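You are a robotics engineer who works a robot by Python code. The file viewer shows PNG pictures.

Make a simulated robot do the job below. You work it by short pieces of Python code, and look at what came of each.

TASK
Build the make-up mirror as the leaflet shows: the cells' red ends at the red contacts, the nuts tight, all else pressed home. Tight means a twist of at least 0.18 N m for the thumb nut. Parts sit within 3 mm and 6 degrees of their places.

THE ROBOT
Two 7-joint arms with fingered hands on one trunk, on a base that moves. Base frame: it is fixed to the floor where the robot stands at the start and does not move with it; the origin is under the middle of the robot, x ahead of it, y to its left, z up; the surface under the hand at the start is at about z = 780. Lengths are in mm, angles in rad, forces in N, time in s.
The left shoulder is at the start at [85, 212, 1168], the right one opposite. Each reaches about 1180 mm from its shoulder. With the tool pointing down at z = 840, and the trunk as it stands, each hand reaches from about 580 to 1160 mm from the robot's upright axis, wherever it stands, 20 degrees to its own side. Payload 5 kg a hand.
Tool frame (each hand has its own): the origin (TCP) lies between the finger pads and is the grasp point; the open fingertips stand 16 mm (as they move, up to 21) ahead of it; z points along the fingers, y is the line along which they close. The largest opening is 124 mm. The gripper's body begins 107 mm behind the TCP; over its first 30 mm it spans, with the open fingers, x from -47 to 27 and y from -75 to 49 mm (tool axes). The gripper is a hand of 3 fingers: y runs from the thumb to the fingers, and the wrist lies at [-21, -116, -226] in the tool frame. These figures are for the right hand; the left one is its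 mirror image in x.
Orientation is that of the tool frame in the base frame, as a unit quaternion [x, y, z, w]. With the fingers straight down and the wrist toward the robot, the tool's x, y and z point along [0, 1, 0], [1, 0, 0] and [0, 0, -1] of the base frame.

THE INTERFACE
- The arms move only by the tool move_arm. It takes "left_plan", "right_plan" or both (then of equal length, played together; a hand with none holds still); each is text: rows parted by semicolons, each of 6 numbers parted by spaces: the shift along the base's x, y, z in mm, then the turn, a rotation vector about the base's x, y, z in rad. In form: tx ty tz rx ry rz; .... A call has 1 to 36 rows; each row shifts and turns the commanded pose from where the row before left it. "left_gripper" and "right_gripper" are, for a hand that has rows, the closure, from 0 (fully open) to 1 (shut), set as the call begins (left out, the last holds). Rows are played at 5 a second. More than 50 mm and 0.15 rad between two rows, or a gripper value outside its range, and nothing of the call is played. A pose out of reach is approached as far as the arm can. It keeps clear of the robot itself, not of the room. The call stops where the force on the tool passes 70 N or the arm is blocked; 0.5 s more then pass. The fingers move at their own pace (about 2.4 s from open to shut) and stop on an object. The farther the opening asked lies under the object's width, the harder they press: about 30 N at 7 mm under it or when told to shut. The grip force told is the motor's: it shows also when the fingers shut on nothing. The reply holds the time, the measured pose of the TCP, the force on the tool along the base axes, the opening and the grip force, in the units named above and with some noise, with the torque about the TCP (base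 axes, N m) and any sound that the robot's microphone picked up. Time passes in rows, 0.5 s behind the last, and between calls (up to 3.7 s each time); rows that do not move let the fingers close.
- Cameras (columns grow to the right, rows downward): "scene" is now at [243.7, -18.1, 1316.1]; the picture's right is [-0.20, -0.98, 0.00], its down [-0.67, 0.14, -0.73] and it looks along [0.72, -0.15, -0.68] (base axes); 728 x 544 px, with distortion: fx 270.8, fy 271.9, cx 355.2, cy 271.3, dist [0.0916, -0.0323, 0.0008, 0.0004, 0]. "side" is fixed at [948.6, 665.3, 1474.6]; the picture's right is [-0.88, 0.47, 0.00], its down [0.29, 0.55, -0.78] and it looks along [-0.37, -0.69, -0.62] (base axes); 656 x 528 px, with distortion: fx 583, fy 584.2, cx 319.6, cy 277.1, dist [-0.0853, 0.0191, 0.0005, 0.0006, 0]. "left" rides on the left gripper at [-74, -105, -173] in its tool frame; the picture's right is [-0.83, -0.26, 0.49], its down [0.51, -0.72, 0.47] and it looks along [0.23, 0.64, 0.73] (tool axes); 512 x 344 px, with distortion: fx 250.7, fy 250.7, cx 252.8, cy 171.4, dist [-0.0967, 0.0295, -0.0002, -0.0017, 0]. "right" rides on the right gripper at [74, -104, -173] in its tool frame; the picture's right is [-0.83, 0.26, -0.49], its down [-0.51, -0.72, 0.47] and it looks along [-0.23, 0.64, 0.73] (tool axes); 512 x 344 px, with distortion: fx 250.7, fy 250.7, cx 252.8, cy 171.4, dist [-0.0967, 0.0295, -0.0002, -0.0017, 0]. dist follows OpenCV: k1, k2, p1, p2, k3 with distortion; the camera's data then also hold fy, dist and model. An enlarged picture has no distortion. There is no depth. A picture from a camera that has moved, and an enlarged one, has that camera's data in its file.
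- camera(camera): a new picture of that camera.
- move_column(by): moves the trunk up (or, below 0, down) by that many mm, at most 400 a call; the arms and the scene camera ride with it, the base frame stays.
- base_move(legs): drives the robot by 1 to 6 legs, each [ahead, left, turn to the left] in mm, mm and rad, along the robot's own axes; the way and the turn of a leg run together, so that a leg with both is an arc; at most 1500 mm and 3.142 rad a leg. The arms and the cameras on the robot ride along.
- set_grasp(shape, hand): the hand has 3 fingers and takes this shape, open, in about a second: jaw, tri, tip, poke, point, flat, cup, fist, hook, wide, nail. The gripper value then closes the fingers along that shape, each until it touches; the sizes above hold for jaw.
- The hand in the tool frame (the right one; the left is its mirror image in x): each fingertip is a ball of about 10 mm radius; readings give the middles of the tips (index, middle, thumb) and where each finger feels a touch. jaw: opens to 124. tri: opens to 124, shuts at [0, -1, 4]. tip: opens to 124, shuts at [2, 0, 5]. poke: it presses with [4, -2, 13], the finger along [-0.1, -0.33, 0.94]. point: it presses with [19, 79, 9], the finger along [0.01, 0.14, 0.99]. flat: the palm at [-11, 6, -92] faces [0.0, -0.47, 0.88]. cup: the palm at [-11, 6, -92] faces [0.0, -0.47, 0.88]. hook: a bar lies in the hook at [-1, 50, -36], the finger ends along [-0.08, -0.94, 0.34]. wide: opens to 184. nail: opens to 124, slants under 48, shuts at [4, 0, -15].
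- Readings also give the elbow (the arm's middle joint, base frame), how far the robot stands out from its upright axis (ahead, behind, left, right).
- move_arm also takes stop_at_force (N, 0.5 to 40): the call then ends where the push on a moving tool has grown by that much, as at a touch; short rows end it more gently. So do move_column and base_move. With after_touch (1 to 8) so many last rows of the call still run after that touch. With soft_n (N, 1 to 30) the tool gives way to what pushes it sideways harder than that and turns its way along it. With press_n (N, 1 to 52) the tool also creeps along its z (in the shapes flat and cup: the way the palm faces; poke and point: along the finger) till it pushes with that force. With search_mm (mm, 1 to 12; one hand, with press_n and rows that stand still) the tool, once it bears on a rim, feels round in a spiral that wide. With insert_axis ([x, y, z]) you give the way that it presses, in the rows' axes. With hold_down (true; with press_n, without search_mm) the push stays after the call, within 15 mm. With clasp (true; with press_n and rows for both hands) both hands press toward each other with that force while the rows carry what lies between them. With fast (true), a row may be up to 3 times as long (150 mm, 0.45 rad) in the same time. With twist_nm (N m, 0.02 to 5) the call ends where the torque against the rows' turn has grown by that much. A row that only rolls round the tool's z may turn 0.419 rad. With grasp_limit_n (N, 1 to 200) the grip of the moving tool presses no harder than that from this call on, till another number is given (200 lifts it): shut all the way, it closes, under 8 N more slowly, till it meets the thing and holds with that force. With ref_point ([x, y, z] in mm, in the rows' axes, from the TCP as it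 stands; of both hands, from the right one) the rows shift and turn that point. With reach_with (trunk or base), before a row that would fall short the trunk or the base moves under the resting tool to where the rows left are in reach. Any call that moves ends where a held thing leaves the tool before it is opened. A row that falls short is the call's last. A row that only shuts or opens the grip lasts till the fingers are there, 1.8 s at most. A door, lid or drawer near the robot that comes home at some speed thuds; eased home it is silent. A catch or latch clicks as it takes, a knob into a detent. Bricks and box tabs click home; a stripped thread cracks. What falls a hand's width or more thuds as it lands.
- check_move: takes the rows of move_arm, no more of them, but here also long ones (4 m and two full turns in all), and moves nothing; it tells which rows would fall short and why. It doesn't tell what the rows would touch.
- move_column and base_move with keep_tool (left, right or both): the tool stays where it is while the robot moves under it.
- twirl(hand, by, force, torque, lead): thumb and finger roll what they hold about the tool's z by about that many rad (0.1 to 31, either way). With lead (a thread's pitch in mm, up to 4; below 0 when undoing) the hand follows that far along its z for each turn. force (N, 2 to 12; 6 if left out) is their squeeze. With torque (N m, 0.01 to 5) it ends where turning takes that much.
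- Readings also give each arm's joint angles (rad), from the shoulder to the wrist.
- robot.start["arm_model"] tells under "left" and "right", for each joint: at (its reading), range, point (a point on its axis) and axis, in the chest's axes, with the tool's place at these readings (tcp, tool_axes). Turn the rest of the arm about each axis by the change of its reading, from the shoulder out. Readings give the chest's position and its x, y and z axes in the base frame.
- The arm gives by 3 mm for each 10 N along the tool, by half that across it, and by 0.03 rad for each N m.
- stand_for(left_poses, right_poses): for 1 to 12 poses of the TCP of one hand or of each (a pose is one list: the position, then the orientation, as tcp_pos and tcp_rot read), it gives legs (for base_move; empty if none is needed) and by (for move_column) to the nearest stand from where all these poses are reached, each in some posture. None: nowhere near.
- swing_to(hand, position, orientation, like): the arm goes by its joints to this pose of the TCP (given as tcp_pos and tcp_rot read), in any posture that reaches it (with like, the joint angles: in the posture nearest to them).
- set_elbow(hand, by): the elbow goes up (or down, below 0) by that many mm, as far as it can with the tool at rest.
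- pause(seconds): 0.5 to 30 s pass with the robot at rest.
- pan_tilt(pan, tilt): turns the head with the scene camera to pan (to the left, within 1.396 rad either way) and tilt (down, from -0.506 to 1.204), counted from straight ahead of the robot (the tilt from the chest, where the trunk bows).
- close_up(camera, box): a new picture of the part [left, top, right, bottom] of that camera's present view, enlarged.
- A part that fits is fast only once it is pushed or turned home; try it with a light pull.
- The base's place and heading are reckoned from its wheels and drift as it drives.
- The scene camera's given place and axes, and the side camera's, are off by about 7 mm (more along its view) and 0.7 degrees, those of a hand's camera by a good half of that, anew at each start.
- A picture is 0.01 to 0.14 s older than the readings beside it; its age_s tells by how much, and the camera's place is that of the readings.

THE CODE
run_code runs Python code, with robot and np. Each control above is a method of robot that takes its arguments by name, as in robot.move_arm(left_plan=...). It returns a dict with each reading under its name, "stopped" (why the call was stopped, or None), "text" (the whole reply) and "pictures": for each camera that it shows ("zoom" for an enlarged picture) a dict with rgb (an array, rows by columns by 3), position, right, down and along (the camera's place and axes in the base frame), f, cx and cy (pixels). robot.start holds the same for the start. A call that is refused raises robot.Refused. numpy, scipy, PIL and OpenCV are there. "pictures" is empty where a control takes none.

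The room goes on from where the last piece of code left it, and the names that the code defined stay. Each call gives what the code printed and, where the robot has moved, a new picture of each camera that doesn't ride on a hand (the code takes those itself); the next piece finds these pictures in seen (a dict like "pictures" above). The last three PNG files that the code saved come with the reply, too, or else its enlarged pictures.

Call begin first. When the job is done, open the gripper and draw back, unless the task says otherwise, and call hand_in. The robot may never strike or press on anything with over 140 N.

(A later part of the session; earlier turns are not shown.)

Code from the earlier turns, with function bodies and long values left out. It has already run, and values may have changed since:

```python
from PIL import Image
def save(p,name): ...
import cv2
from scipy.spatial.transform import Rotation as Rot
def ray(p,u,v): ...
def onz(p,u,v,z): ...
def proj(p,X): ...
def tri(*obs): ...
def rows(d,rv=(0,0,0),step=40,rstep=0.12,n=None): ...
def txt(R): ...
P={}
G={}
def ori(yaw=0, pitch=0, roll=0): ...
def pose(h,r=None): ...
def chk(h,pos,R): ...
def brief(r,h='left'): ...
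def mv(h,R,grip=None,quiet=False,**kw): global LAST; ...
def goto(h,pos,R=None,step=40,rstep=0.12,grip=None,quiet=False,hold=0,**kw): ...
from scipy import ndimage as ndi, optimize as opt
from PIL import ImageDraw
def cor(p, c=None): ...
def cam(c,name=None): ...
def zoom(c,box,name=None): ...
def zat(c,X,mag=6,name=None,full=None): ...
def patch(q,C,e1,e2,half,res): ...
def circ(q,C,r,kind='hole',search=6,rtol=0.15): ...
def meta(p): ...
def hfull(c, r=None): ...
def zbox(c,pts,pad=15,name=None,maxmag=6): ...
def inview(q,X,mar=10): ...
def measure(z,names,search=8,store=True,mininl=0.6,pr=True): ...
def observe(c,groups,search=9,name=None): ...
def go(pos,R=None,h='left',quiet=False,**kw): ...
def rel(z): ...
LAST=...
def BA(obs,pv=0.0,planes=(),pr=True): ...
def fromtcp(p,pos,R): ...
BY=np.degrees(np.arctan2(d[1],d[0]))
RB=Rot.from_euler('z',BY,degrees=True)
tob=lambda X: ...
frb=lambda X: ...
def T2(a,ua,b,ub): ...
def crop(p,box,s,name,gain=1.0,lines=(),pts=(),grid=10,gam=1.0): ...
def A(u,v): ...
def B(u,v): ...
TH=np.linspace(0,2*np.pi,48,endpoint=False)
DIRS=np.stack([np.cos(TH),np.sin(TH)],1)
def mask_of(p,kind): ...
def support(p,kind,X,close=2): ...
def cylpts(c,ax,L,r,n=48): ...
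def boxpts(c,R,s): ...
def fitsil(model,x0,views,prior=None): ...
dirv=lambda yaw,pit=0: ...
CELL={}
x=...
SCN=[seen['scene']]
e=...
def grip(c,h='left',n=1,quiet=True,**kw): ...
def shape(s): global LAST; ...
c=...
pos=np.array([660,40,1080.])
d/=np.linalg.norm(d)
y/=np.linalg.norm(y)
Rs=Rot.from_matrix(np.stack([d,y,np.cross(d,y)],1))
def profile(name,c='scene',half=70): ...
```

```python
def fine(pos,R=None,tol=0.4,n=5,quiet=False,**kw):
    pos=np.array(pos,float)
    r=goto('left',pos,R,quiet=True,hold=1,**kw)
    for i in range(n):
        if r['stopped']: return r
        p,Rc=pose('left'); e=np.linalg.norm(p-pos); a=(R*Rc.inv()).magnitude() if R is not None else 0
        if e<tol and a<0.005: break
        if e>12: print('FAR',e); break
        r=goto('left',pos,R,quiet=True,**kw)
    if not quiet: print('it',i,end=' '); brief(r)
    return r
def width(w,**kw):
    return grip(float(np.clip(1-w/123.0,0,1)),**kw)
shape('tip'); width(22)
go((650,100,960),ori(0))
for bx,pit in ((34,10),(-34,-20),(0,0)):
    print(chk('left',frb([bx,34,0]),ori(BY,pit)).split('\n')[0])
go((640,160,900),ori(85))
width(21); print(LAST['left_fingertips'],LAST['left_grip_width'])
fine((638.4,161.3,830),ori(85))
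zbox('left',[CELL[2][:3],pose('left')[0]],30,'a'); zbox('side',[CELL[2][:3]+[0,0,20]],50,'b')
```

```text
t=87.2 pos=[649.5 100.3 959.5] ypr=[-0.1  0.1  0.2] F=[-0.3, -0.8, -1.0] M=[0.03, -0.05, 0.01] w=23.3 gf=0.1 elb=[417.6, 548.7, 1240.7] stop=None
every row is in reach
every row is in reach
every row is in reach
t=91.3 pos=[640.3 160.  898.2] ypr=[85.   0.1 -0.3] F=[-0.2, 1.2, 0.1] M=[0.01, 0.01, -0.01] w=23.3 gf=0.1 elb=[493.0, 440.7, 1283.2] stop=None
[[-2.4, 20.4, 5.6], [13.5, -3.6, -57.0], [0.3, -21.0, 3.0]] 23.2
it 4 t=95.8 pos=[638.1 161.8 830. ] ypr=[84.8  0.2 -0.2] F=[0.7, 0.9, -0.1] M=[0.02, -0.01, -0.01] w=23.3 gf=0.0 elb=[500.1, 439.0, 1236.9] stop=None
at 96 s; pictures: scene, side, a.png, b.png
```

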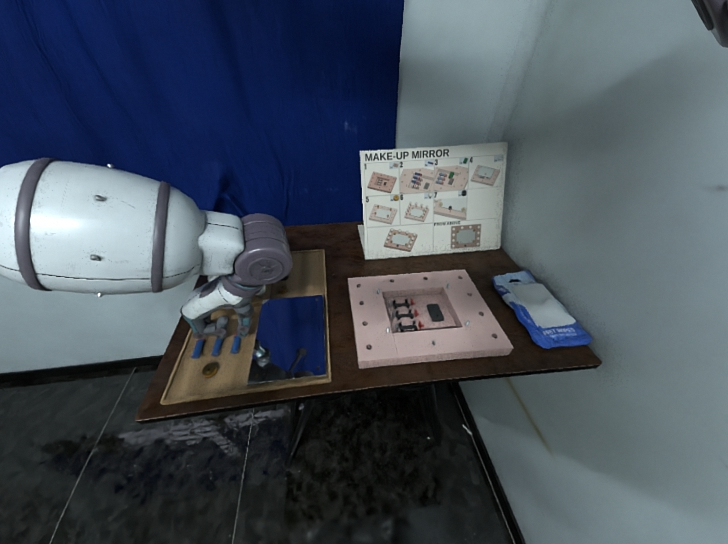

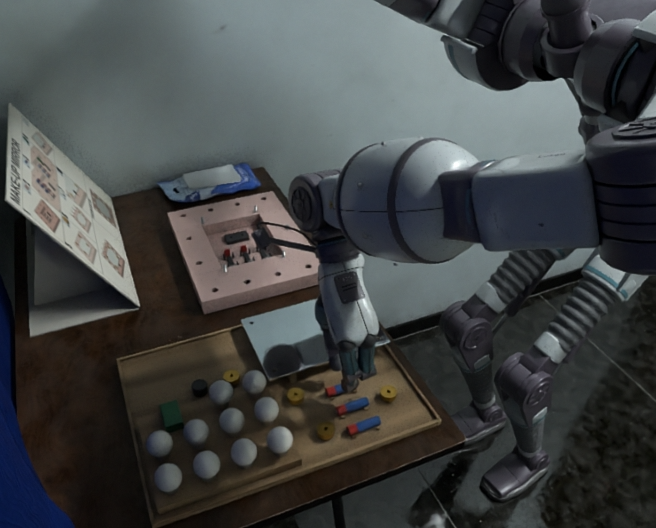

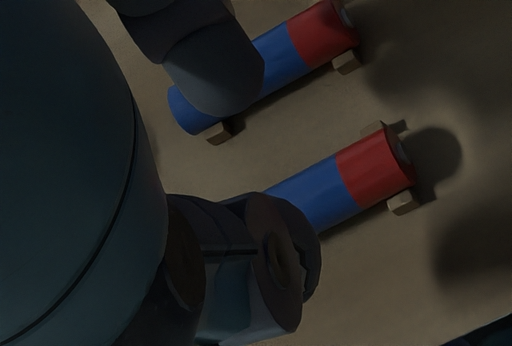

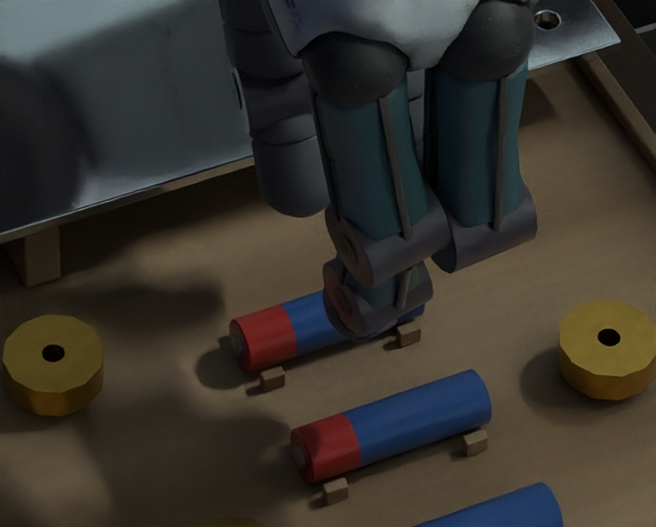

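```python
def tipmid(r=None):
    r=r or LAST; t=np.array(r['left_fingertips']); return (t[0]+t[2])/2
def down(d,f=3,step=2,quiet=False,vec=(0,0,-1),**kw):
    return mv('left',rows(np.array(vec)*d,step=step),quiet=quiet,stop_at_force=f,**kw)
Rg=ori(89); c=CELL[2][:3]
tp=c-Rg.apply([-1.1,-0.8,0]); 
fine([tp[0],tp[1],812],Rg)
r=down(14,3,1)
print(r['text'])
zbox('left',[c],35,'a'); zbox('scene',[c+[0,0,15]],50,'b')
```

```text
it 4 t=99.2 pos=[636.8 160.9 813. ] ypr=[88.9  0.1  0.1] F=[0.5, -0.4, 0.0] M=[-0.01, 0.0, -0.01] w=23.3 gf=0.0 elb=[504.2, 433.3, 1224.5] stop=None
t=102.7 pos=[635.6 161.  802.3] ypr=[89.   0.   0.1] F=[1.3, -1.1, 1.5] M=[0.0, -0.03, -0.02] w=20.9 gf=0.1 elb=[509.2, 434.4, 1215.1] stop=stopped in row 14 (left hand): the force on the tool changed by as much as was asked; the commanded pose now lies on the row's line, as far along as the tool got
   left_touch: [[-5.5, 23.4, 16.6], -, -]
   stopped in row 14 (left hand): the force on the tool changed by as much as was asked; the commanded pose now lies on the row's line, as far along as the tool got
clock: 102.7
left_tcp_pos: [635.6, 161.0, 802.3]
left_tcp_rot: [0.009, 1.0, 0.0, -0.001]
left_ft_force: [1.3, -1.1, 1.5]
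left_moment: [0.0, -0.03, -0.02]
left_grip_width: 20.9
left_grip_force: 0.1
left_shape: tip
left_fingertips: [[-2.4, 20.4, 5.6], [13.5, -3.6, -57.0], [0.3, -21.0, 3.0]]
left_touch: [[-5.5, 23.4, 16.6], -, -]
left_joint angles: [2.258, 0.548, -2.065, 1.96, 1.401, -1.772, 2.958]
left_elbow: [509.2, 434.4, 1215.1]
right_tcp_pos: [719.1, 89.9, 1520.2]
right_tcp_rot: [0.503, 0.793, 0.288, 0.186]
right_ft_force: [-0.5, 0.5, 0.1]
right_moment: [-0.02, -0.01, -0.02]
right_grip_width: 123.9
right_grip_force: 0.1
right_shape: jaw
right_fingertips: [[9.3, 71.8, 3.2], [-15.9, 72.7, 4.7], [0.7, -72.2, 2.1]]
right_joint angles: [2.527, 0.45, -1.052, 1.749, 1.004, -1.337, 0.902]
right_elbow: [485.1, -390.3, 1365.5]
left joints allow a turn about the tool's z of: [2.269, 0.0]
trunk travel left (down, up): [-368.0, 195.0]
robot x, y, heading: [-0.6, 0.2, 0.002]
stands out: [793.0, 280.0, 523.0, 481.0]
chest position: [66.6, 0.8, 1184.5]
chest axes: [[0.8519, 0.0, -0.5236], [0.0, 1.0, 0.0001], [0.5236, -0.0001, 0.8519]]
head pan, tilt: [-0.204, 0.749]
stopped in row 14 (left hand): the force on the tool changed by as much as was asked; the commanded pose now lies on the row's line, as far along as the tool got
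at 103 s; pictures: scene, side, a.png, b.png
```

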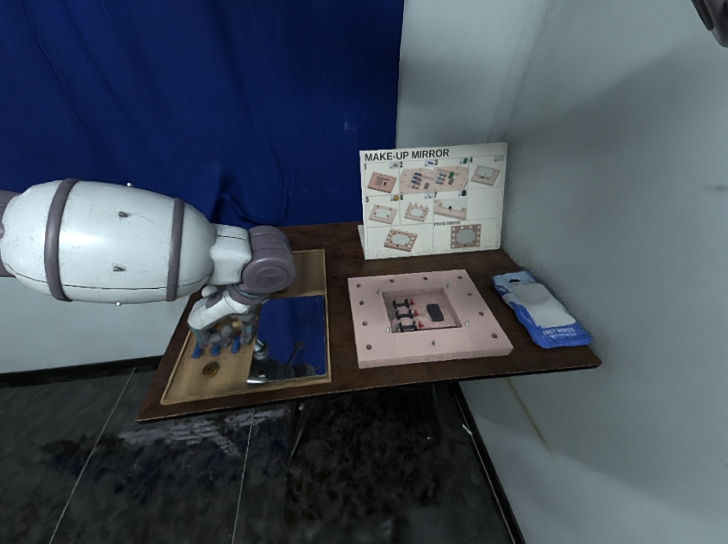

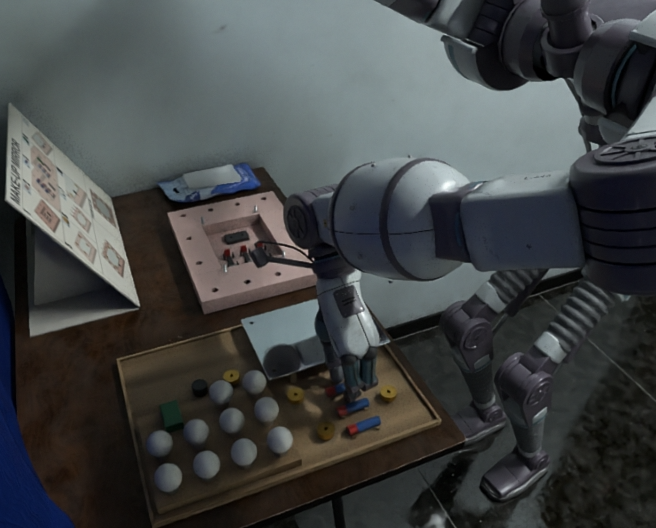

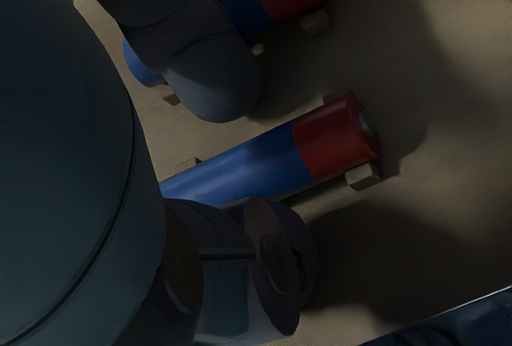

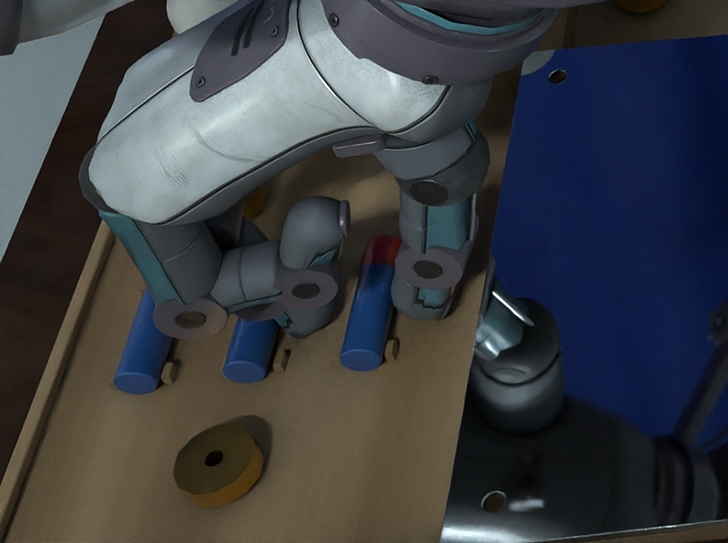

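```python
def ballring(q,c,r=10):
    n=c-q['position']; n/=np.linalg.norm(n); e1=np.cross(n,q['down']); e1/=np.linalg.norm(e1); e2=np.cross(n,e1); t=np.linspace(0,2*np.pi,40)[:,None]
    return c+r*(np.cos(t)*e1+np.sin(t)*e2)
def tipsw(r=None):
    r=r or LAST; p,R=pose('left',r); return p+R.apply(np.array(r['left_fingertips']))
def cyl_lines(c,ax,L,r):
    p=cylpts(c,ax,L,r); return [p[:48],p[48:]]
for k,box,s in (('a',(100,30,450,344),2.4),('b',(200,200,500,420),3)):
    q=cor(P[k]); crop(P[k],box,s,k+'2',1.6,lines=[ballring(q,t) for t in tipsw()[[0,2]]]+cyl_lines(CELL[2][:3],dirv(-5),49,7),gam=.8)
fine([tp[0],tp[1],803.2],Rg,n=3)
r=grip(1.0,n=2,quiet=False,grasp_limit_n=8); print(r['left_fingertips'])
```

```text
it 2 t=105.0 pos=[636.  161.7 801.9] ypr=[89.3 -0.1 -0.1] F=[0.0, -0.7, 1.0] M=[0.02, 0.04, 0.0] w=24.5 gf=0.1 elb=[511.0, 435.2, 1213.1] stop=None
   left_touch: [[-5.8, 22.3, 16.3], -, -]
t=106.8 pos=[635.2 161.7 802.9] ypr=[89.2 -0.1 -0.2] F=[-0.9, -0.9, 0.1] M=[-0.03, 0.03, 0.01] w=6.9 gf=8.2 elb=[507.7, 436.9, 1212.8] stop=None
   left_touch: [[-2.6, 5.0, 7.8], -, [-1.3, -7.4, 7.5]]
[[-4.6, 12.1, 4.8], [13.2, -4.6, -66.0], [0.0, -14.8, 2.5]]
at 107 s; pictures: scene, side, a2.png, b2.png
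```

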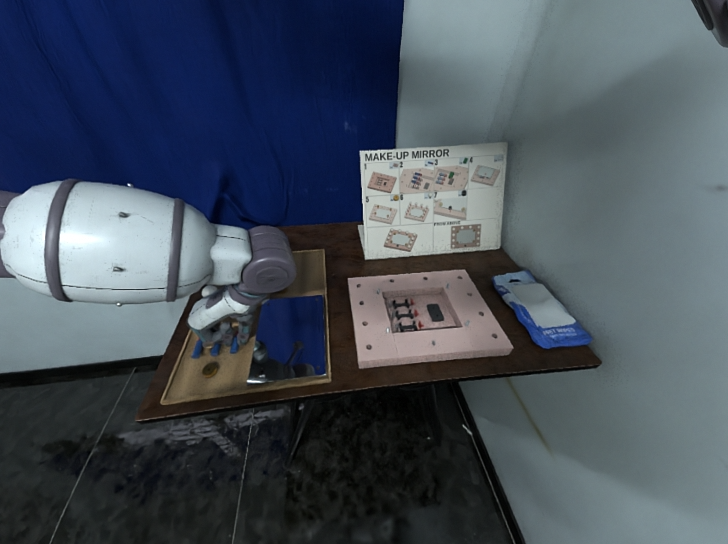

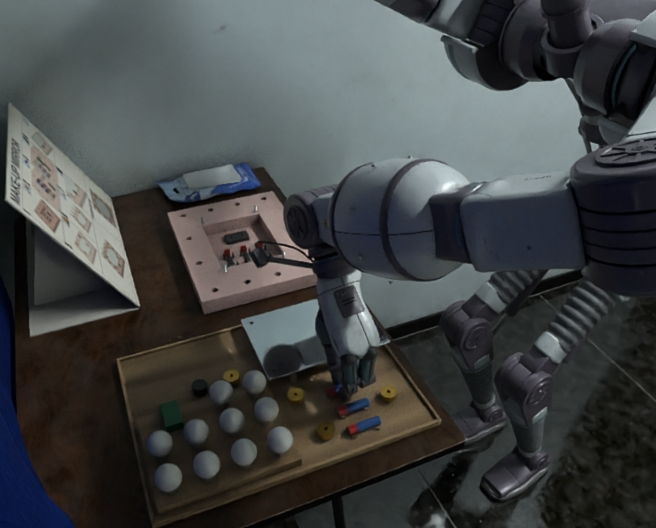

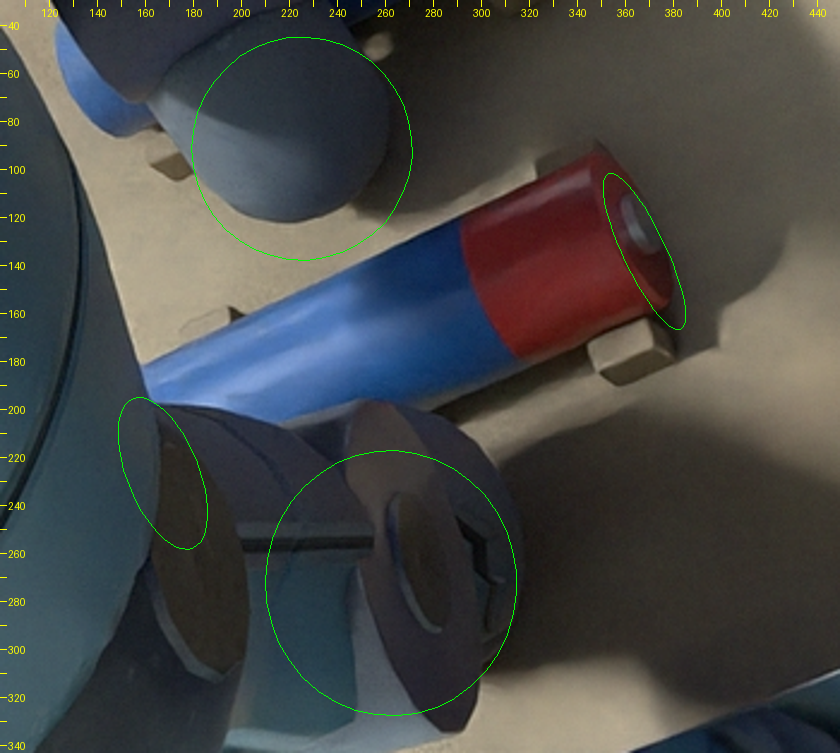

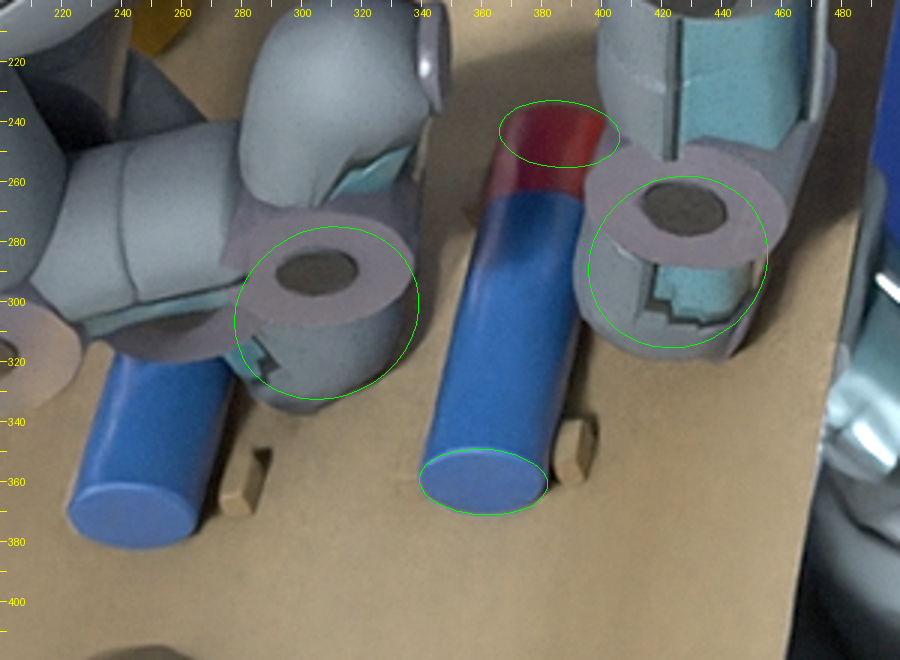

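```python
mv('left',rows([0,0,24],step=6)+rows([0,0,40],step=20)); print(LAST['left_fingertips'])
p,R=pose('left'); cc=p+R.apply([-2,-1,10])
zbox('left',[cc],35,'a'); zbox('scene',[cc],40,'b'); zbox('side',[cc],40,'c')
```

```text
t=108.5 pos=[635.7 162.  865.2] ypr=[89.2  0.1 -0.2] F=[1.0, -0.3, 0.1] M=[0.0, 0.04, 0.04] w=6.2 gf=7.7 elb=[495.8, 441.7, 1252.3] stop=None
   left_touch: [[-2.8, 4.7, 8.0], -, [-1.2, -6.2, 6.7]]
[[-3.2, 12.0, 5.0], [13.2, -3.7, -69.9], [0.0, -14.8, 2.5]]
at 109 s; pictures: scene, side, a.png, b.png, c.png
```

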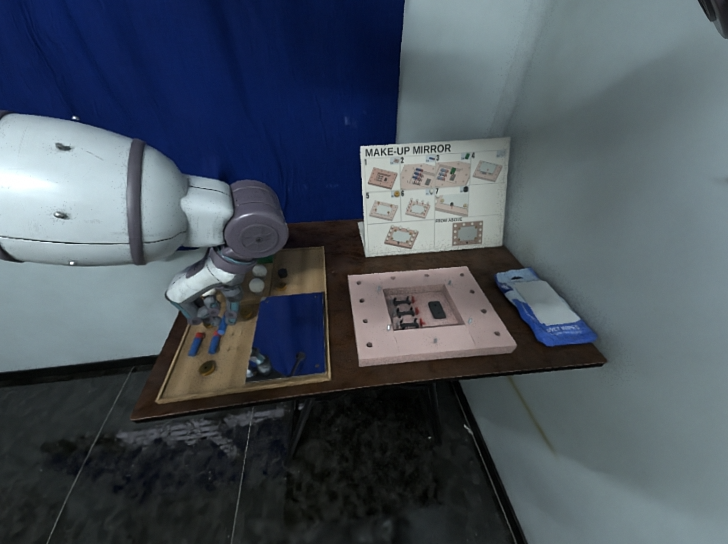

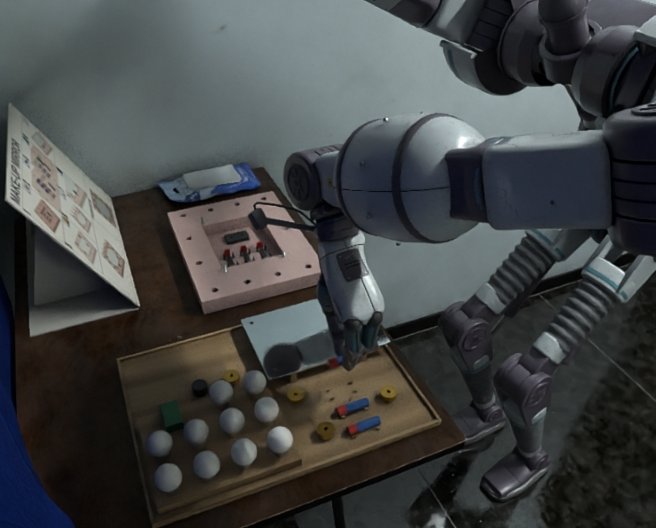

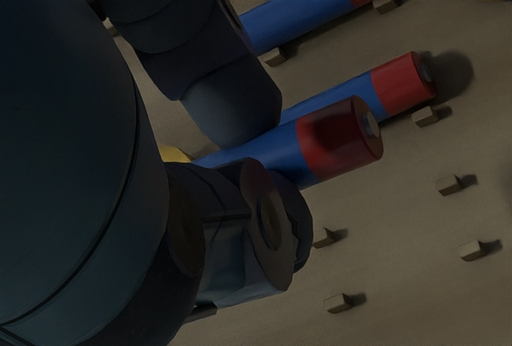

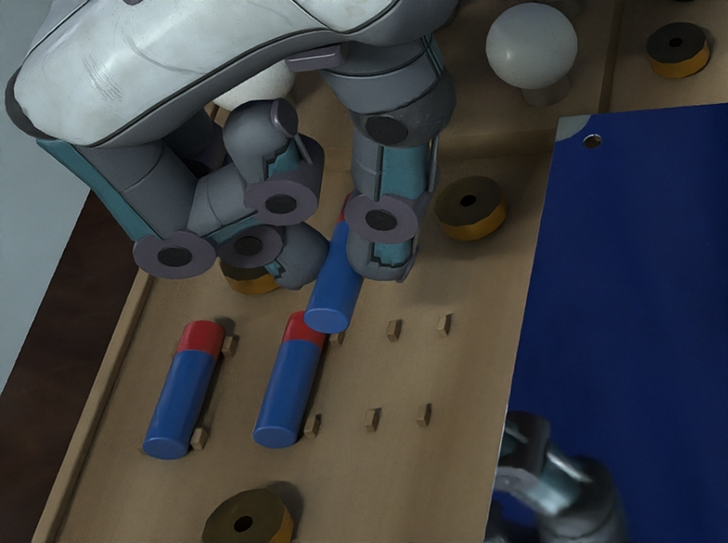

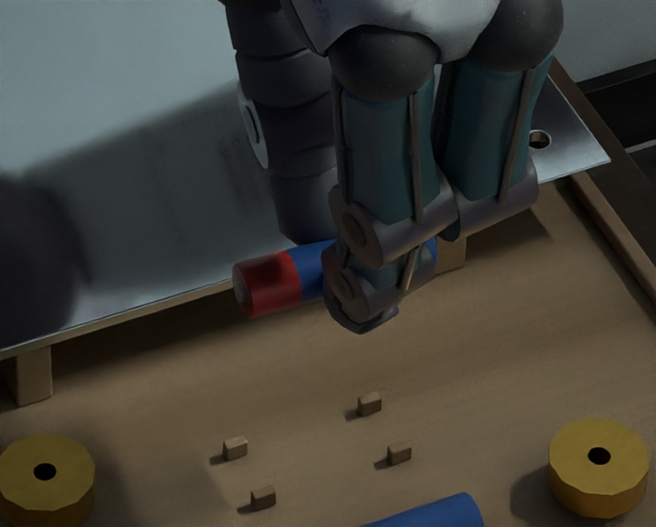

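```python
def feat(p,kind):
    im=ndi.gaussian_filter(np.asarray(p['rgb']).astype(float),(0.8,0.8,0)); r,g,b=im[...,0],im[...,1],im[...,2]; s=im.sum(2)+20
    if kind=='cell': return np.clip(np.maximum((b-r)/s/0.33,((r-g)/s-0.04)/0.36),0,1.2)
    if kind=='green': return np.clip((g-r)/s/0.25,0,1.2)
    if kind=='nut': return np.clip(((r+g)/2-b)/s/0.3,0,1.2)
    if kind=='white': return np.log(b+10)
    if kind=='dark': return -np.log(r+10)
Q=lambda p:p if p.get('fixed') else cor(p)
T128=np.linspace(0,2*np.pi,180,endpoint=False); D128=np.stack([np.cos(T128),np.sin(T128)],1)
def hull(q,pts): return cv2.convexHull(proj(q,pts).astype(np.float32))[:,0,:].astype(float)
def edges(q,F,pts,rng,thr=0.3,N=120):
    H=hull(q,pts); H=np.vstack([H,H[:1]]); sl=np.r_[0,np.cumsum(np.linalg.norm(np.diff(H,axis=0),axis=1))]; t=np.linspace(0,sl[-1],N,endpoint=False)
    at=lambda t:np.stack([np.interp(t%sl[-1],sl,H[:,0]),np.interp(t%sl[-1],sl,H[:,1])],1)
    C=at(t); T=at(t+2)-at(t-2); n=np.stack([T[:,1],-T[:,0]],1); n/=np.linalg.norm(n,axis=1)[:,None]; n*=np.sign(((C-H.mean(0))*n).sum(1))[:,None]
    s=np.arange(-rng-3,rng+3.01,0.25); X=C[:,None]+n[:,None]*s[None,:,None]
    V=ndi.map_coordinates(F,[X[...,1],X[...,0]],order=1,mode='nearest'); D=-ndi.gaussian_filter1d(V,3,axis=1,order=1)
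    k=12+D[:,12:-12].argmax(1); i=np.arange(N); ok=(V[i,k-10]-V[i,k+10])>thr
    E=X[i,k]; ok&=(E[:,0]>2)&(E[:,1]>2)&(E[:,0]<F.shape[1]-3)&(E[:,1]<F.shape[0]-3)
    return E[ok]
def sdist(q,pts,E):
    H=hull(q,pts).astype(float); uv=proj(q,pts); idx=cv2.convexHull(uv.astype(np.float32),returnPoints=False)[:,0]; H=uv[idx]
    T=np.roll(H,-1,0)-H; L=np.linalg.norm(T,axis=1); m=L>1e-3; n=np.stack([T[m,1],-T[m,0]],1)/L[m,None]; Hh=H[m]; n*=np.sign(((Hh-H.mean(0))*n).sum(1))[:,None]
    return (E@n.T-(Hh*n).sum(1)).max(1)
def fitedge(model,x0,pics,kind,prior,rngs=(4,2,1),thr=0.3,pr=True):
    x=np.array(x0,float); x0=x.copy(); qs=[Q(p) for p in pics]; Fs=[feat(p,kind) for p in pics]
    for rg in rngs:
        pts=model(x); sc=[((pts.mean(0)-q['position'])@q['along'])/q['f'] for q in qs]
        Es=[edges(q,F,pts,rg/s,thr) for q,F,s in zip(qs,Fs,sc)]
        def f(x):
            pts=model(x); return np.concatenate([sdist(q,pts,E)*s for q,E,s in zip(qs,Es,sc) if len(E)]+[(x-x0)/np.array(prior)*0.3])
        o=opt.least_squares(f,x,loss='cauchy',f_scale=0.12*rg+0.05,diff_step=None,x_scale=1.0,jac='3-point'); x=o.x
    if pr: print('   inliers',[(int((abs(sdist(q,model(x),E)*s)<0.35).sum()),len(E)) if len(E) else 0 for q,E,s in zip(qs,Es,sc)])
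    return x
def show(pics,ptsets,name,half=40,gain=1.5,size=480,ctr=None):
    out=[]
    for p in pics:
        q=Q(p); c=ptsets[0].mean(0) if ctr is None else np.array(ctr); u,v=proj(q,c); h=half*q['f']/((c-q['position'])@q['along']); s=size/(2*h)
        im=np.clip(255*(np.asarray(p['rgb'])/255.*gain)**.8,0,255).astype(np.uint8)
        M=np.array([[s,0,-(u-h)*s],[0,s,-(v-h)*s]]); I=cv2.warpAffine(im,M,(size,size),flags=cv2.INTER_CUBIC)
        for pts,col in zip(ptsets,[(0,255,0),(255,255,0),(0,255,255),(255,0,255)]*5):
            H=(hull(q,pts)-[u-h,v-h])*s; cv2.polylines(I,[np.round(H*16).astype(np.int32)],True,col,1,cv2.LINE_AA,4)
        out.append(I)
    Image.fromarray(np.hstack(out)).save(name+'.png')
cellm=lambda x:cylpts(x[:3],dirv(x[3],x[4]),48.9,6.85)
x=fitedge(cellm,[*cc,-6,0],[P['b'],P['c']],'cell',[5,5,5,10,10]); print(x, R.inv().apply(x[:3]-p), R.inv().apply(dirv(x[3],x[4])))
show([P['a'],P['b'],P['c']],[cellm(x)],'s1')
HOLD=dict(c=R.inv().apply(x[:3]-p),ax=R.inv().apply(dirv(x[3],x[4])))
def carry(pos,R,step=25,rstep=0.08,**kw):
    p,Rc=pose('left'); RR=rows(np.array(pos)-p,(R*Rc.inv()).as_rotvec(),step,rstep); r=None
    for i in range(0,len(RR),34):
        r=mv('left',RR[i:i+34]+[[0]*6],quiet=True,**kw)
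        if r['stopped']: break
    brief(r); return r
carry((640,60,890),ori(45))
Rp=ori(BY+5,10); carry(frb([34,34.2,22])-Rp.apply(HOLD['c']),Rp)
SCN=[cam('scene')]
p,R=pose('left'); cc=p+R.apply(HOLD['c'])
pics=[zbox('scene',[cc,frb([34,34,-15])],40),zbox('side',[cc,frb([34,34,-15])],40),zbox('left',[cc,frb([34,34,-15]),G['sockF'],G['sockN']],20)]
ax=R.apply(HOLD['ax']); x0=[*cc,np.degrees(np.arctan2(ax[1],ax[0])),np.degrees(np.arcsin(ax[2]))]
x=fitedge(cellm,x0,pics[:2],'cell',[5,5,5,10,10]); print(np.array(x0),x,tob(x[:3]),x[3]-BY+90)
show(pics,[cellm(x),cellm([*frb([34,34.2,-15]),BY-90,0])],'s2',50)
```

```text
inliers [(36, 63), (37, 50)]
[636.174 161.509 855.239  -7.853  -2.415] [-0.441 -0.465  9.963] [-0.991 -0.123  0.046]
t=111.0 pos=[640.4  60.4 891.2] ypr=[45.1 -0.   0.3] F=[0.5, -0.1, -0.2] M=[0.03, 0.0, 0.0] w=6.2 gf=8.4 elb=[511.4, 399.5, 1285.3] stop=None
   left_touch: [[-1.9, 5.5, 7.8], -, [-0.3, -7.0, 6.6]]
t=114.0 pos=[ 662.7 -226.5  841.4] ypr=[ -0.8 -10.1  -0.3] F=[-0.7, 0.2, 0.0] M=[-0.04, 0.0, -0.02] w=6.2 gf=7.9 elb=[555.6, 184.1, 1254.6] stop=None
   left_touch: [[-1.3, 5.9, 8.4], -, [-1.3, -6.2, 6.8]]
   inliers [(30, 49), (40, 65)]
[ 663.977 -227.003  831.511  -97.312   -3.595] [ 663.003 -229.006  831.199 -100.083   -2.404] [32.121 32.779 21.098] -4.261610284329862
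at 114 s; pictures: scene, side, s1.png, s2.png
```

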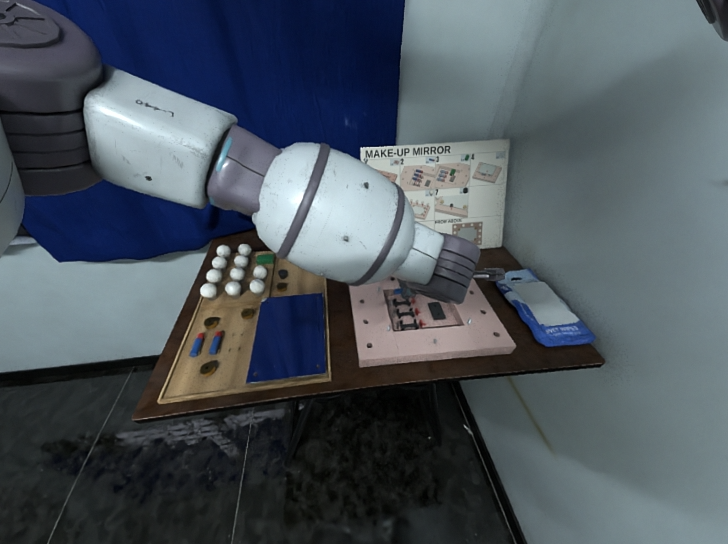

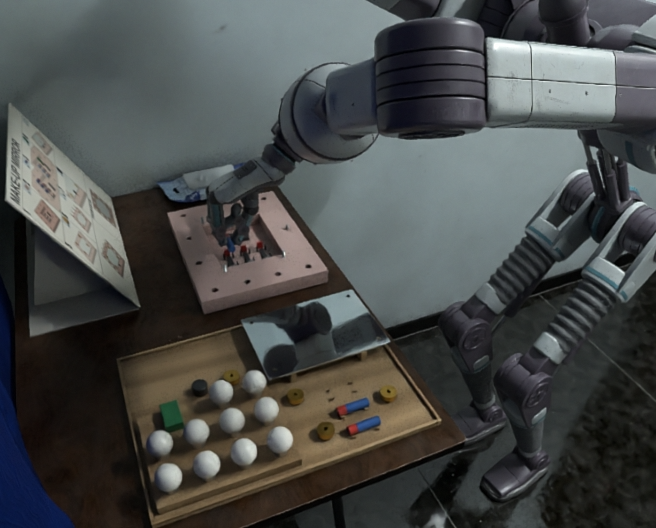

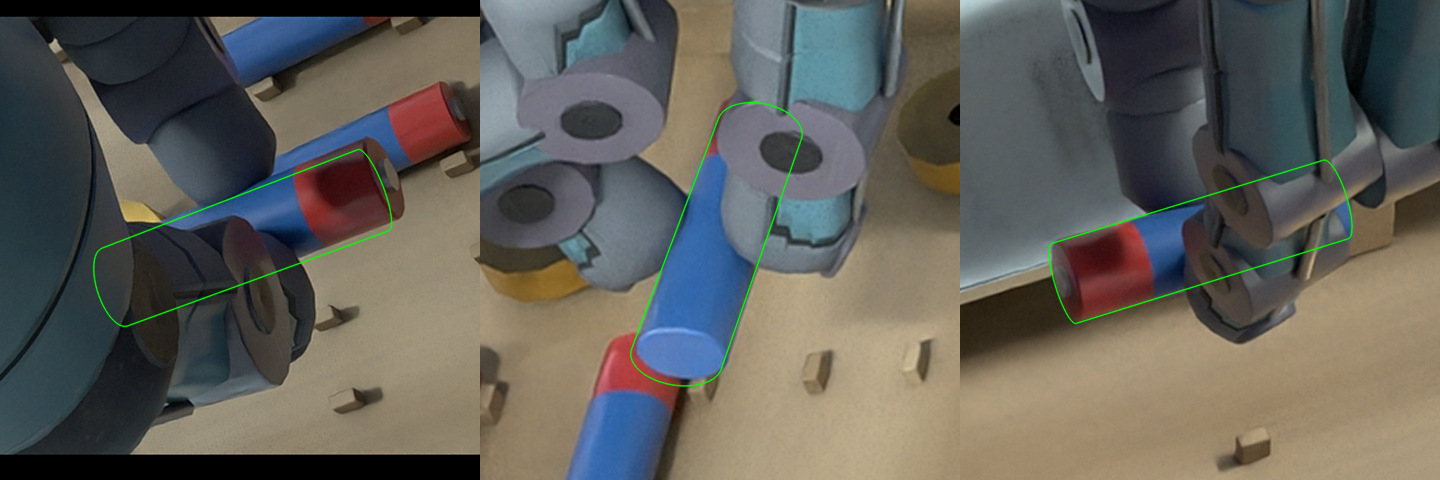

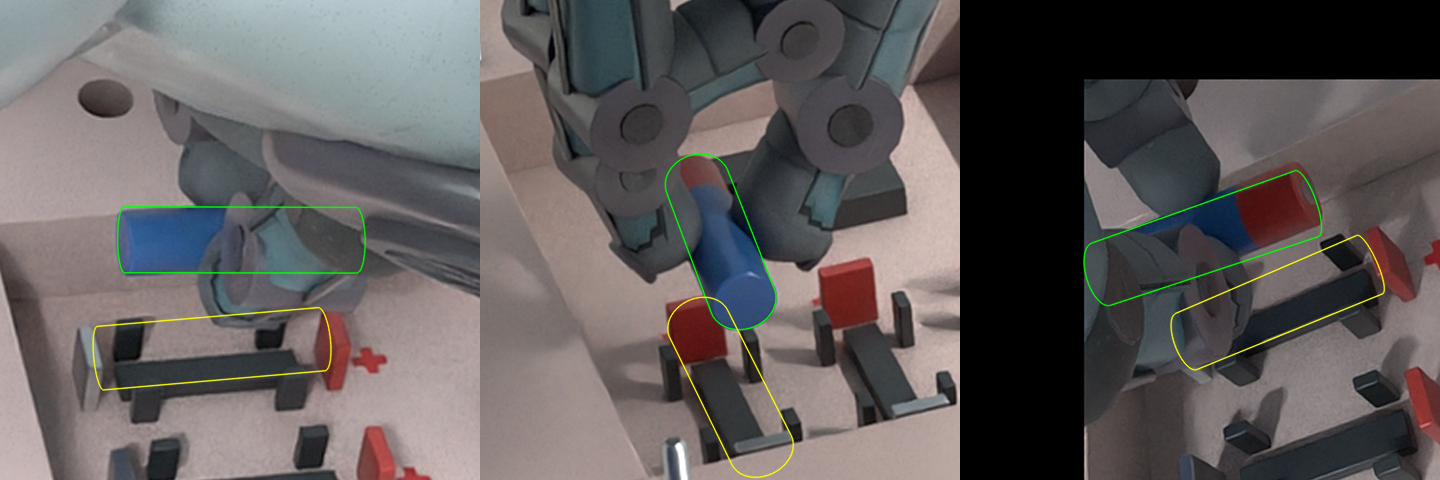

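```python
def sethold(x):
    p,R=pose('left'); HOLD.update(c=R.inv().apply(x[:3]-p),ax=R.inv().apply(dirv(x[3],x[4])))
def meas_cell(tgt,name='s2',hand=False):
    p,R=pose('left'); cc=p+R.apply(HOLD['c']); ax=R.apply(HOLD['ax'])
    pics=[zbox('scene',[cc,tgt],40),zbox('side',[cc,tgt],40)]
    if hand: pics.append(zbox('left',[cc,tgt],30))
    x0=[*cc,np.degrees(np.arctan2(ax[1],ax[0])),np.degrees(np.arcsin(ax[2]))]
    x=fitedge(cellm,x0,pics[:2],'cell',[3,3,3,5,5],rngs=(3,1.5,1)); print('cell body',tob(x[:3]).round(2),'yaw err %.1f pitch %.1f'%(x[3]-BY+90,x[4]),'moved',(x-x0).round(1))
    show(pics,[cellm(x),cellm([*tgt,BY-90,0])],name,45); sethold(x); return x
def cell_pose(tgt,pitch):
    # hand pose that lays the held cell along the cradle with its middle at tgt
    R=ori(BY,pitch); a=R.apply(HOLD['ax']); b=dirv(BY-90); v=np.cross(a,b); R=Rot.from_rotvec(v/np.linalg.norm(v)*np.arccos(a@b))*R
    return np.array(tgt)-R.apply(HOLD['c']),R
sethold(x)
tp,Rt=cell_pose(frb([34,34.5,2]),10); print(tp)
for i in range(5):
    p,R=pose('left'); r=goto('left',tp,Rt,quiet=True,step=8,rstep=.03); p2,R2=pose('left'); print('cmd',tp-p,'got',p2-p,'err',p2-tp,((R2*Rt.inv()).as_rotvec()*1000).round(0),r['chest position'])
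x=meas_cell(frb([34,34.5,-15]),hand=True)
```

```text
[ 664.582 -224.583  822.191]
cmd [  1.882   1.917 -19.209] got [  2.5   0.5 -18.4] err [ 0.618 -1.417  0.809] [ 3.  1. -1.] [68.9, -0.4, 1176.6]
cmd [-0.618  1.417 -0.809] got [-1.3  2.2  1.4] err [-0.682  0.783  2.209] [ 3.  1. -1.] [68.5, -0.4, 1176.7]
cmd [ 0.682 -0.783 -2.209] got [ 0.4 -1.2 -2.6] err [-0.282 -0.417 -0.391] [ 3.  1. -1.] [68.6, -0.5, 1176.6]
cmd [0.282 0.417 0.391] got [1.1 1.1 0. ] err [ 0.818  0.683 -0.391] [-4.  5. -5.] [68.5, -0.2, 1176.7]
cmd [-0.818 -0.683  0.391] got [-1.2 -1.3 -1.2] err [-0.382 -0.617 -1.591] [ 4. -6.  5.] [68.5, -0.8, 1176.7]
   inliers [(41, 51), (48, 70)]
cell body [35.   32.26 -1.22] yaw err 5.2 pitch -0.9 moved [ 1.1 -1.8 -1.6  4.9 -0.7]
at 118 s; pictures: scene, side, s2.png
```

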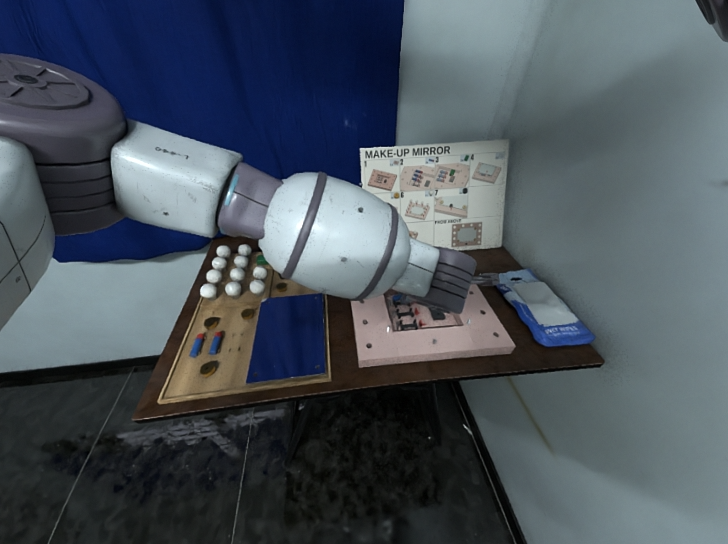

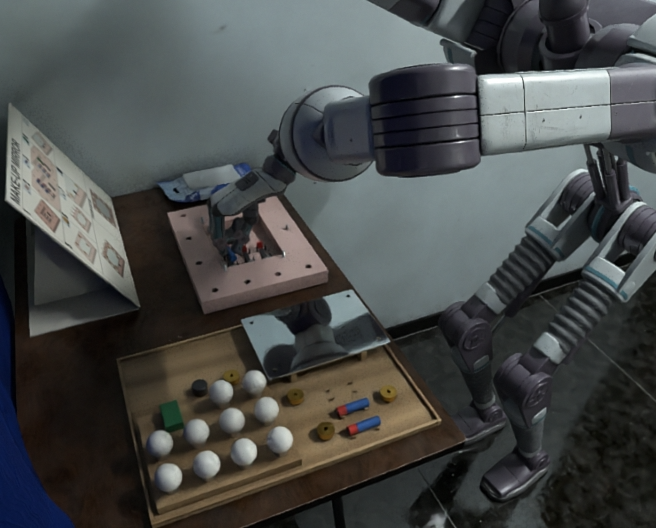

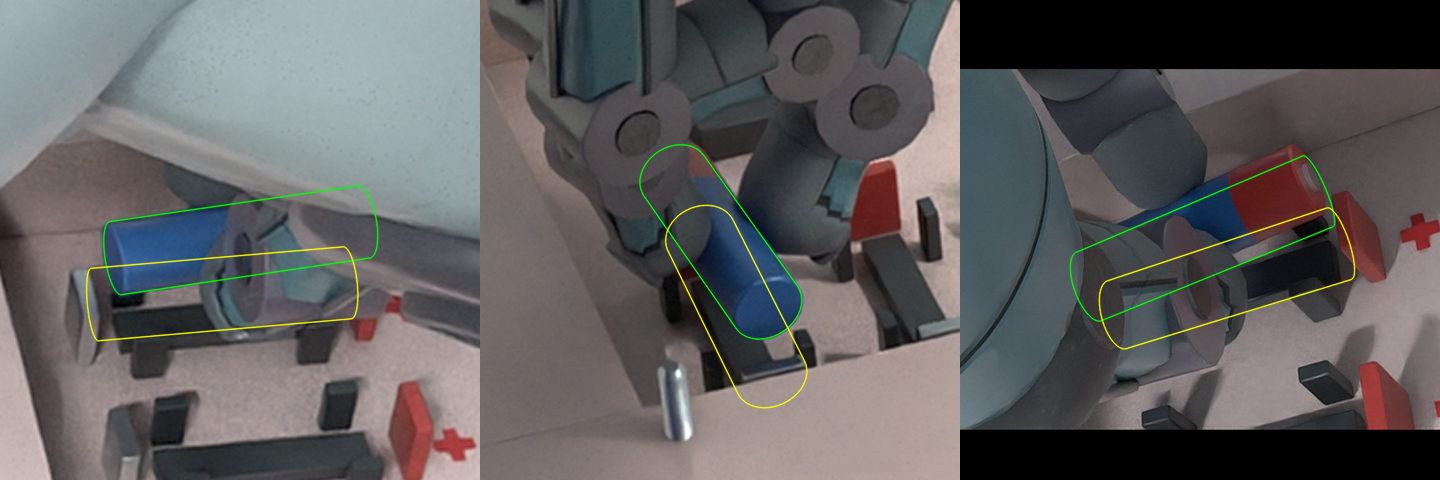

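```python
_feat=feat
def feat(p,kind):
    key='F'+kind
    if key in p: return p[key]
    if kind=='red':
        im=ndi.gaussian_filter(np.asarray(p['rgb']).astype(float),(0.8,0.8,0)); F=np.clip(((im[...,0]-im[...,1])/(im.sum(2)+20)-0.04)/0.36,0,1.2)
    else: F=_feat(p,kind)
    p[key]=F; return F
def meta(p): return {k:v for k,v in p.items() if k!='rgb' and not k.startswith('F')}
def bbox_(c,s): return boxpts(frb(c),RB,np.array(s,float))
def disc(c,r,n=40):
    t=np.linspace(0,2*np.pi,n)[:,None]; return np.array(c)+r*np.hstack([np.cos(t),np.sin(t),0*t])
HB=dict(hL1=(90,135),hL2=(30,135),hL3=(-30,135),hL4=(-90,135),hT1=(98,45),hT2=(98,-45),hR1=(90,-135),hR2=(30,-135),hR3=(-30,-135),hR4=(-90,-135))
def body_parts():
    d={f'red{i}':(bbox_([bx,7,-17.5],[12,3,13]),'red') for i,bx in enumerate((34,0,-34))}
    d['sock']=(bbox_([0,-42,-21],[48,26,6]),'dark')
    d.update({n:(disc(frb([*v,0]),6.25),'dark') for n,v in HB.items()})
    return d
x_=fitedge(lambda x:bbox_(x[:3],x[3:]),[0,-42,-21,48,26,6],[P['sc_well'],P['sd_well']],'dark',[3]*6); print('socket',x_)
x_=fitedge(lambda x:bbox_(x[:3],x[3:]),[0,7,-17.5,12,3,13],[P['sc_well'],P['sd_well']],'red',[3]*6,rngs=(2,1)); print('contact',x_)
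def register(p,parts,rngs=(3,1.5,.8),sig=None,pr=True):
    q0=cor(p); parts=[(pts,k) for pts,k in parts if inview(q0,pts.mean(0),0)]
    sig=sig or (1.5 if p['cam']=='left' else 0.6); c0=np.mean([pts.mean(0) for pts,k in parts],0) if parts else 0
    def mk(x):
        q=dict(q0); R=Rot.from_rotvec(x[3:]*1e-3); q.update(position=c0+R.apply(q0['position']-c0)+x[:3],fixed=True)
        for k in ('right','down','along'): q[k]=R.apply(q0[k])
        return q
    x=np.zeros(6)
    if not parts: return mk(x)
    sc=[((pts.mean(0)-q0['position'])@q0['along'])/q0['f'] for pts,k in parts]
    for rg in rngs:
        q=mk(x); Es=[edges(q,feat(p,k),pts,rg/s,0.3,50) for (pts,k),s in zip(parts,sc)]
        def f(x):
            q=mk(x); return np.concatenate([sdist(q,pts,E)*s for (pts,k),E,s in zip(parts,Es,sc) if len(E)>5]+[x/np.array([sig]*3+[2]*3)*0.4])
        o=opt.least_squares(f,x,loss='cauchy',f_scale=0.12*rg+0.05,jac='3-point'); x=o.x
    e=f(x)[:-6]
    if pr: print('   reg',p['cam'],x.round(2),'inl',int((abs(e)<.3).sum()),'/',len(e))
    return mk(x)
```

```text
inliers [(120, 120), (120, 120)]
socket [  0.097 -42.045 -22.036  47.707  27.572   7.48 ]
   inliers [(112, 117), (109, 120)]
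contact [ -0.146   6.791 -18.439  10.736   3.205  14.135]
at 118 s; pictures: none, as the robot has not moved
```

```python
def body_parts(skip=()):
    d={f'red{i}':(bbox_([bx,6.85,-18.4],[10.8,3.2,14.2]),'red') for i,bx in enumerate((34,0,-34))}
    d['sock']=(bbox_([0,-42,-22],[47.8,27.6,7.6]),'dark')
    d.update({n:(disc(frb([*v,0]),6.25),'dark') for n,v in HB.items()})
    return [v for k,v in d.items() if k not in skip]
def meas_cell(tgt,name='s2',skip=(),pics=None):
    p,R=pose('left'); cc=p+R.apply(HOLD['c']); ax=R.apply(HOLD['ax'])
    if pics is None:
        refs=[frb([bx,7,-18]) for bx in (34,-34)]
        pics=[zbox('scene',[cc,tgt,*refs,G['sockF']],35),zbox('side',[cc,tgt,*refs,G['sockF']],35),zbox('left',[cc,tgt,*refs,G['sockF'],G['sockN']],18)]
    PICS[:]=pics
    pics=[register(z,body_parts(skip)) for z in pics]; RP[:]=pics
    x0=np.array([*cc,np.degrees(np.arctan2(ax[1],ax[0])),np.degrees(np.arcsin(ax[2]))])
    x=fitedge(cellm,x0,pics,'cell',[3,3,3,4,4],rngs=(3,1.5,1,.7)); print('cell body',tob(x[:3]).round(2),'yaw err %.1f pitch %.1f'%(x[3]-BY+90,x[4]),'moved',(x-x0).round(1))
    show(pics,[cellm(x),cellm([*tgt,BY-90,0])]+[a for a,k in body_parts()[:3]],name,45); sethold(x); return x
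PICS=[];RP=[]
HOLD['ax']=pose('left')[1].inv().apply(dirv(BY-89,0))
x=meas_cell(frb([34,34.5,-15]),skip=('red0',))
```

```text
reg scene [ 0.18 -0.   -0.2  -0.05  0.07 -0.01] inl 294 / 301
   reg side [-0.09 -0.2  -0.18 -0.76 -1.34  0.43] inl 282 / 312
   reg left [ -1.2    0.28  -2.03  14.02 -31.81  -0.35] inl 120 / 150
   inliers [(28, 52), (51, 67), (40, 62)]
cell body [35.28 32.57 -0.4 ] yaw err 6.1 pitch 1.1 moved [0.3 0.3 0.8 5.1 1.1]
at 118 s; pictures: s2.png
```

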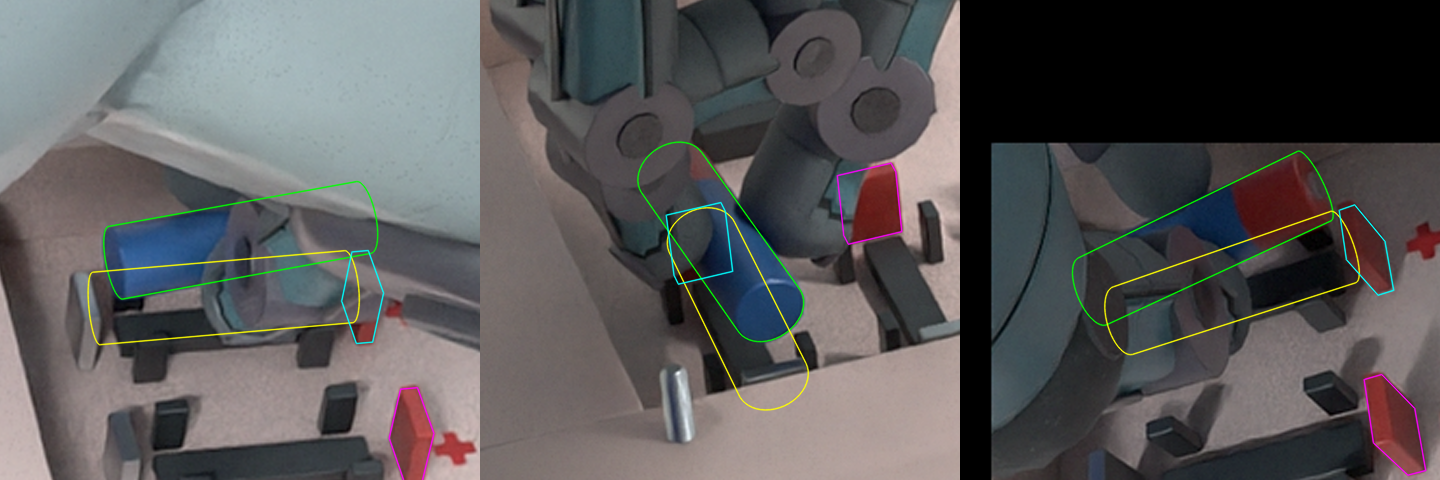

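```python
LAST=robot.pause(seconds=0.5); brief(LAST); print(LAST['left_fingertips'], HOLD)
def toolview(z,name,ref=None):
    # resample a hand picture into a fixed virtual view around the pinch
    K=np.array([[z['f'],0,z['cx']],[0,z['f'],z['cy']],[0,0,1]]); f=1400
    K2=np.array([[f,0,250],[0,f,-130],[0,0,1.]])
    return cv2.warpPerspective(np.clip(np.asarray(z['rgb'])*1.8,0,255).astype(np.uint8),K2@np.linalg.inv(K),(640,480))
z=zbox('left',[pose('left')[0]],40)
Image.fromarray(np.hstack([toolview(P['a'],''),toolview(z,'')])).save('s1.png')
```

```text
t=118.3 pos=[ 664.5 -224.8  820.7] ypr=[  4.2 -10.3  -2.7] F=[-0.2, -0.7, 0.2] M=[0.01, 0.04, 0.0] w=6.3 gf=4.9 elb=[561.5, 188.2, 1215.9] stop=None
   left_touch: [[-2.5, 5.4, 7.7], -, [-1.2, -7.1, 8.3]]
[[-3.0, 12.2, 5.6], [13.4, -4.6, -64.6], [-1.4, -14.7, 4.8]] {'c': array([-3.978, -0.336, 11.191]), 'ax': array([-0.998, -0.063,  0.012])}
at 118 s; pictures: scene, side, s1.png
```

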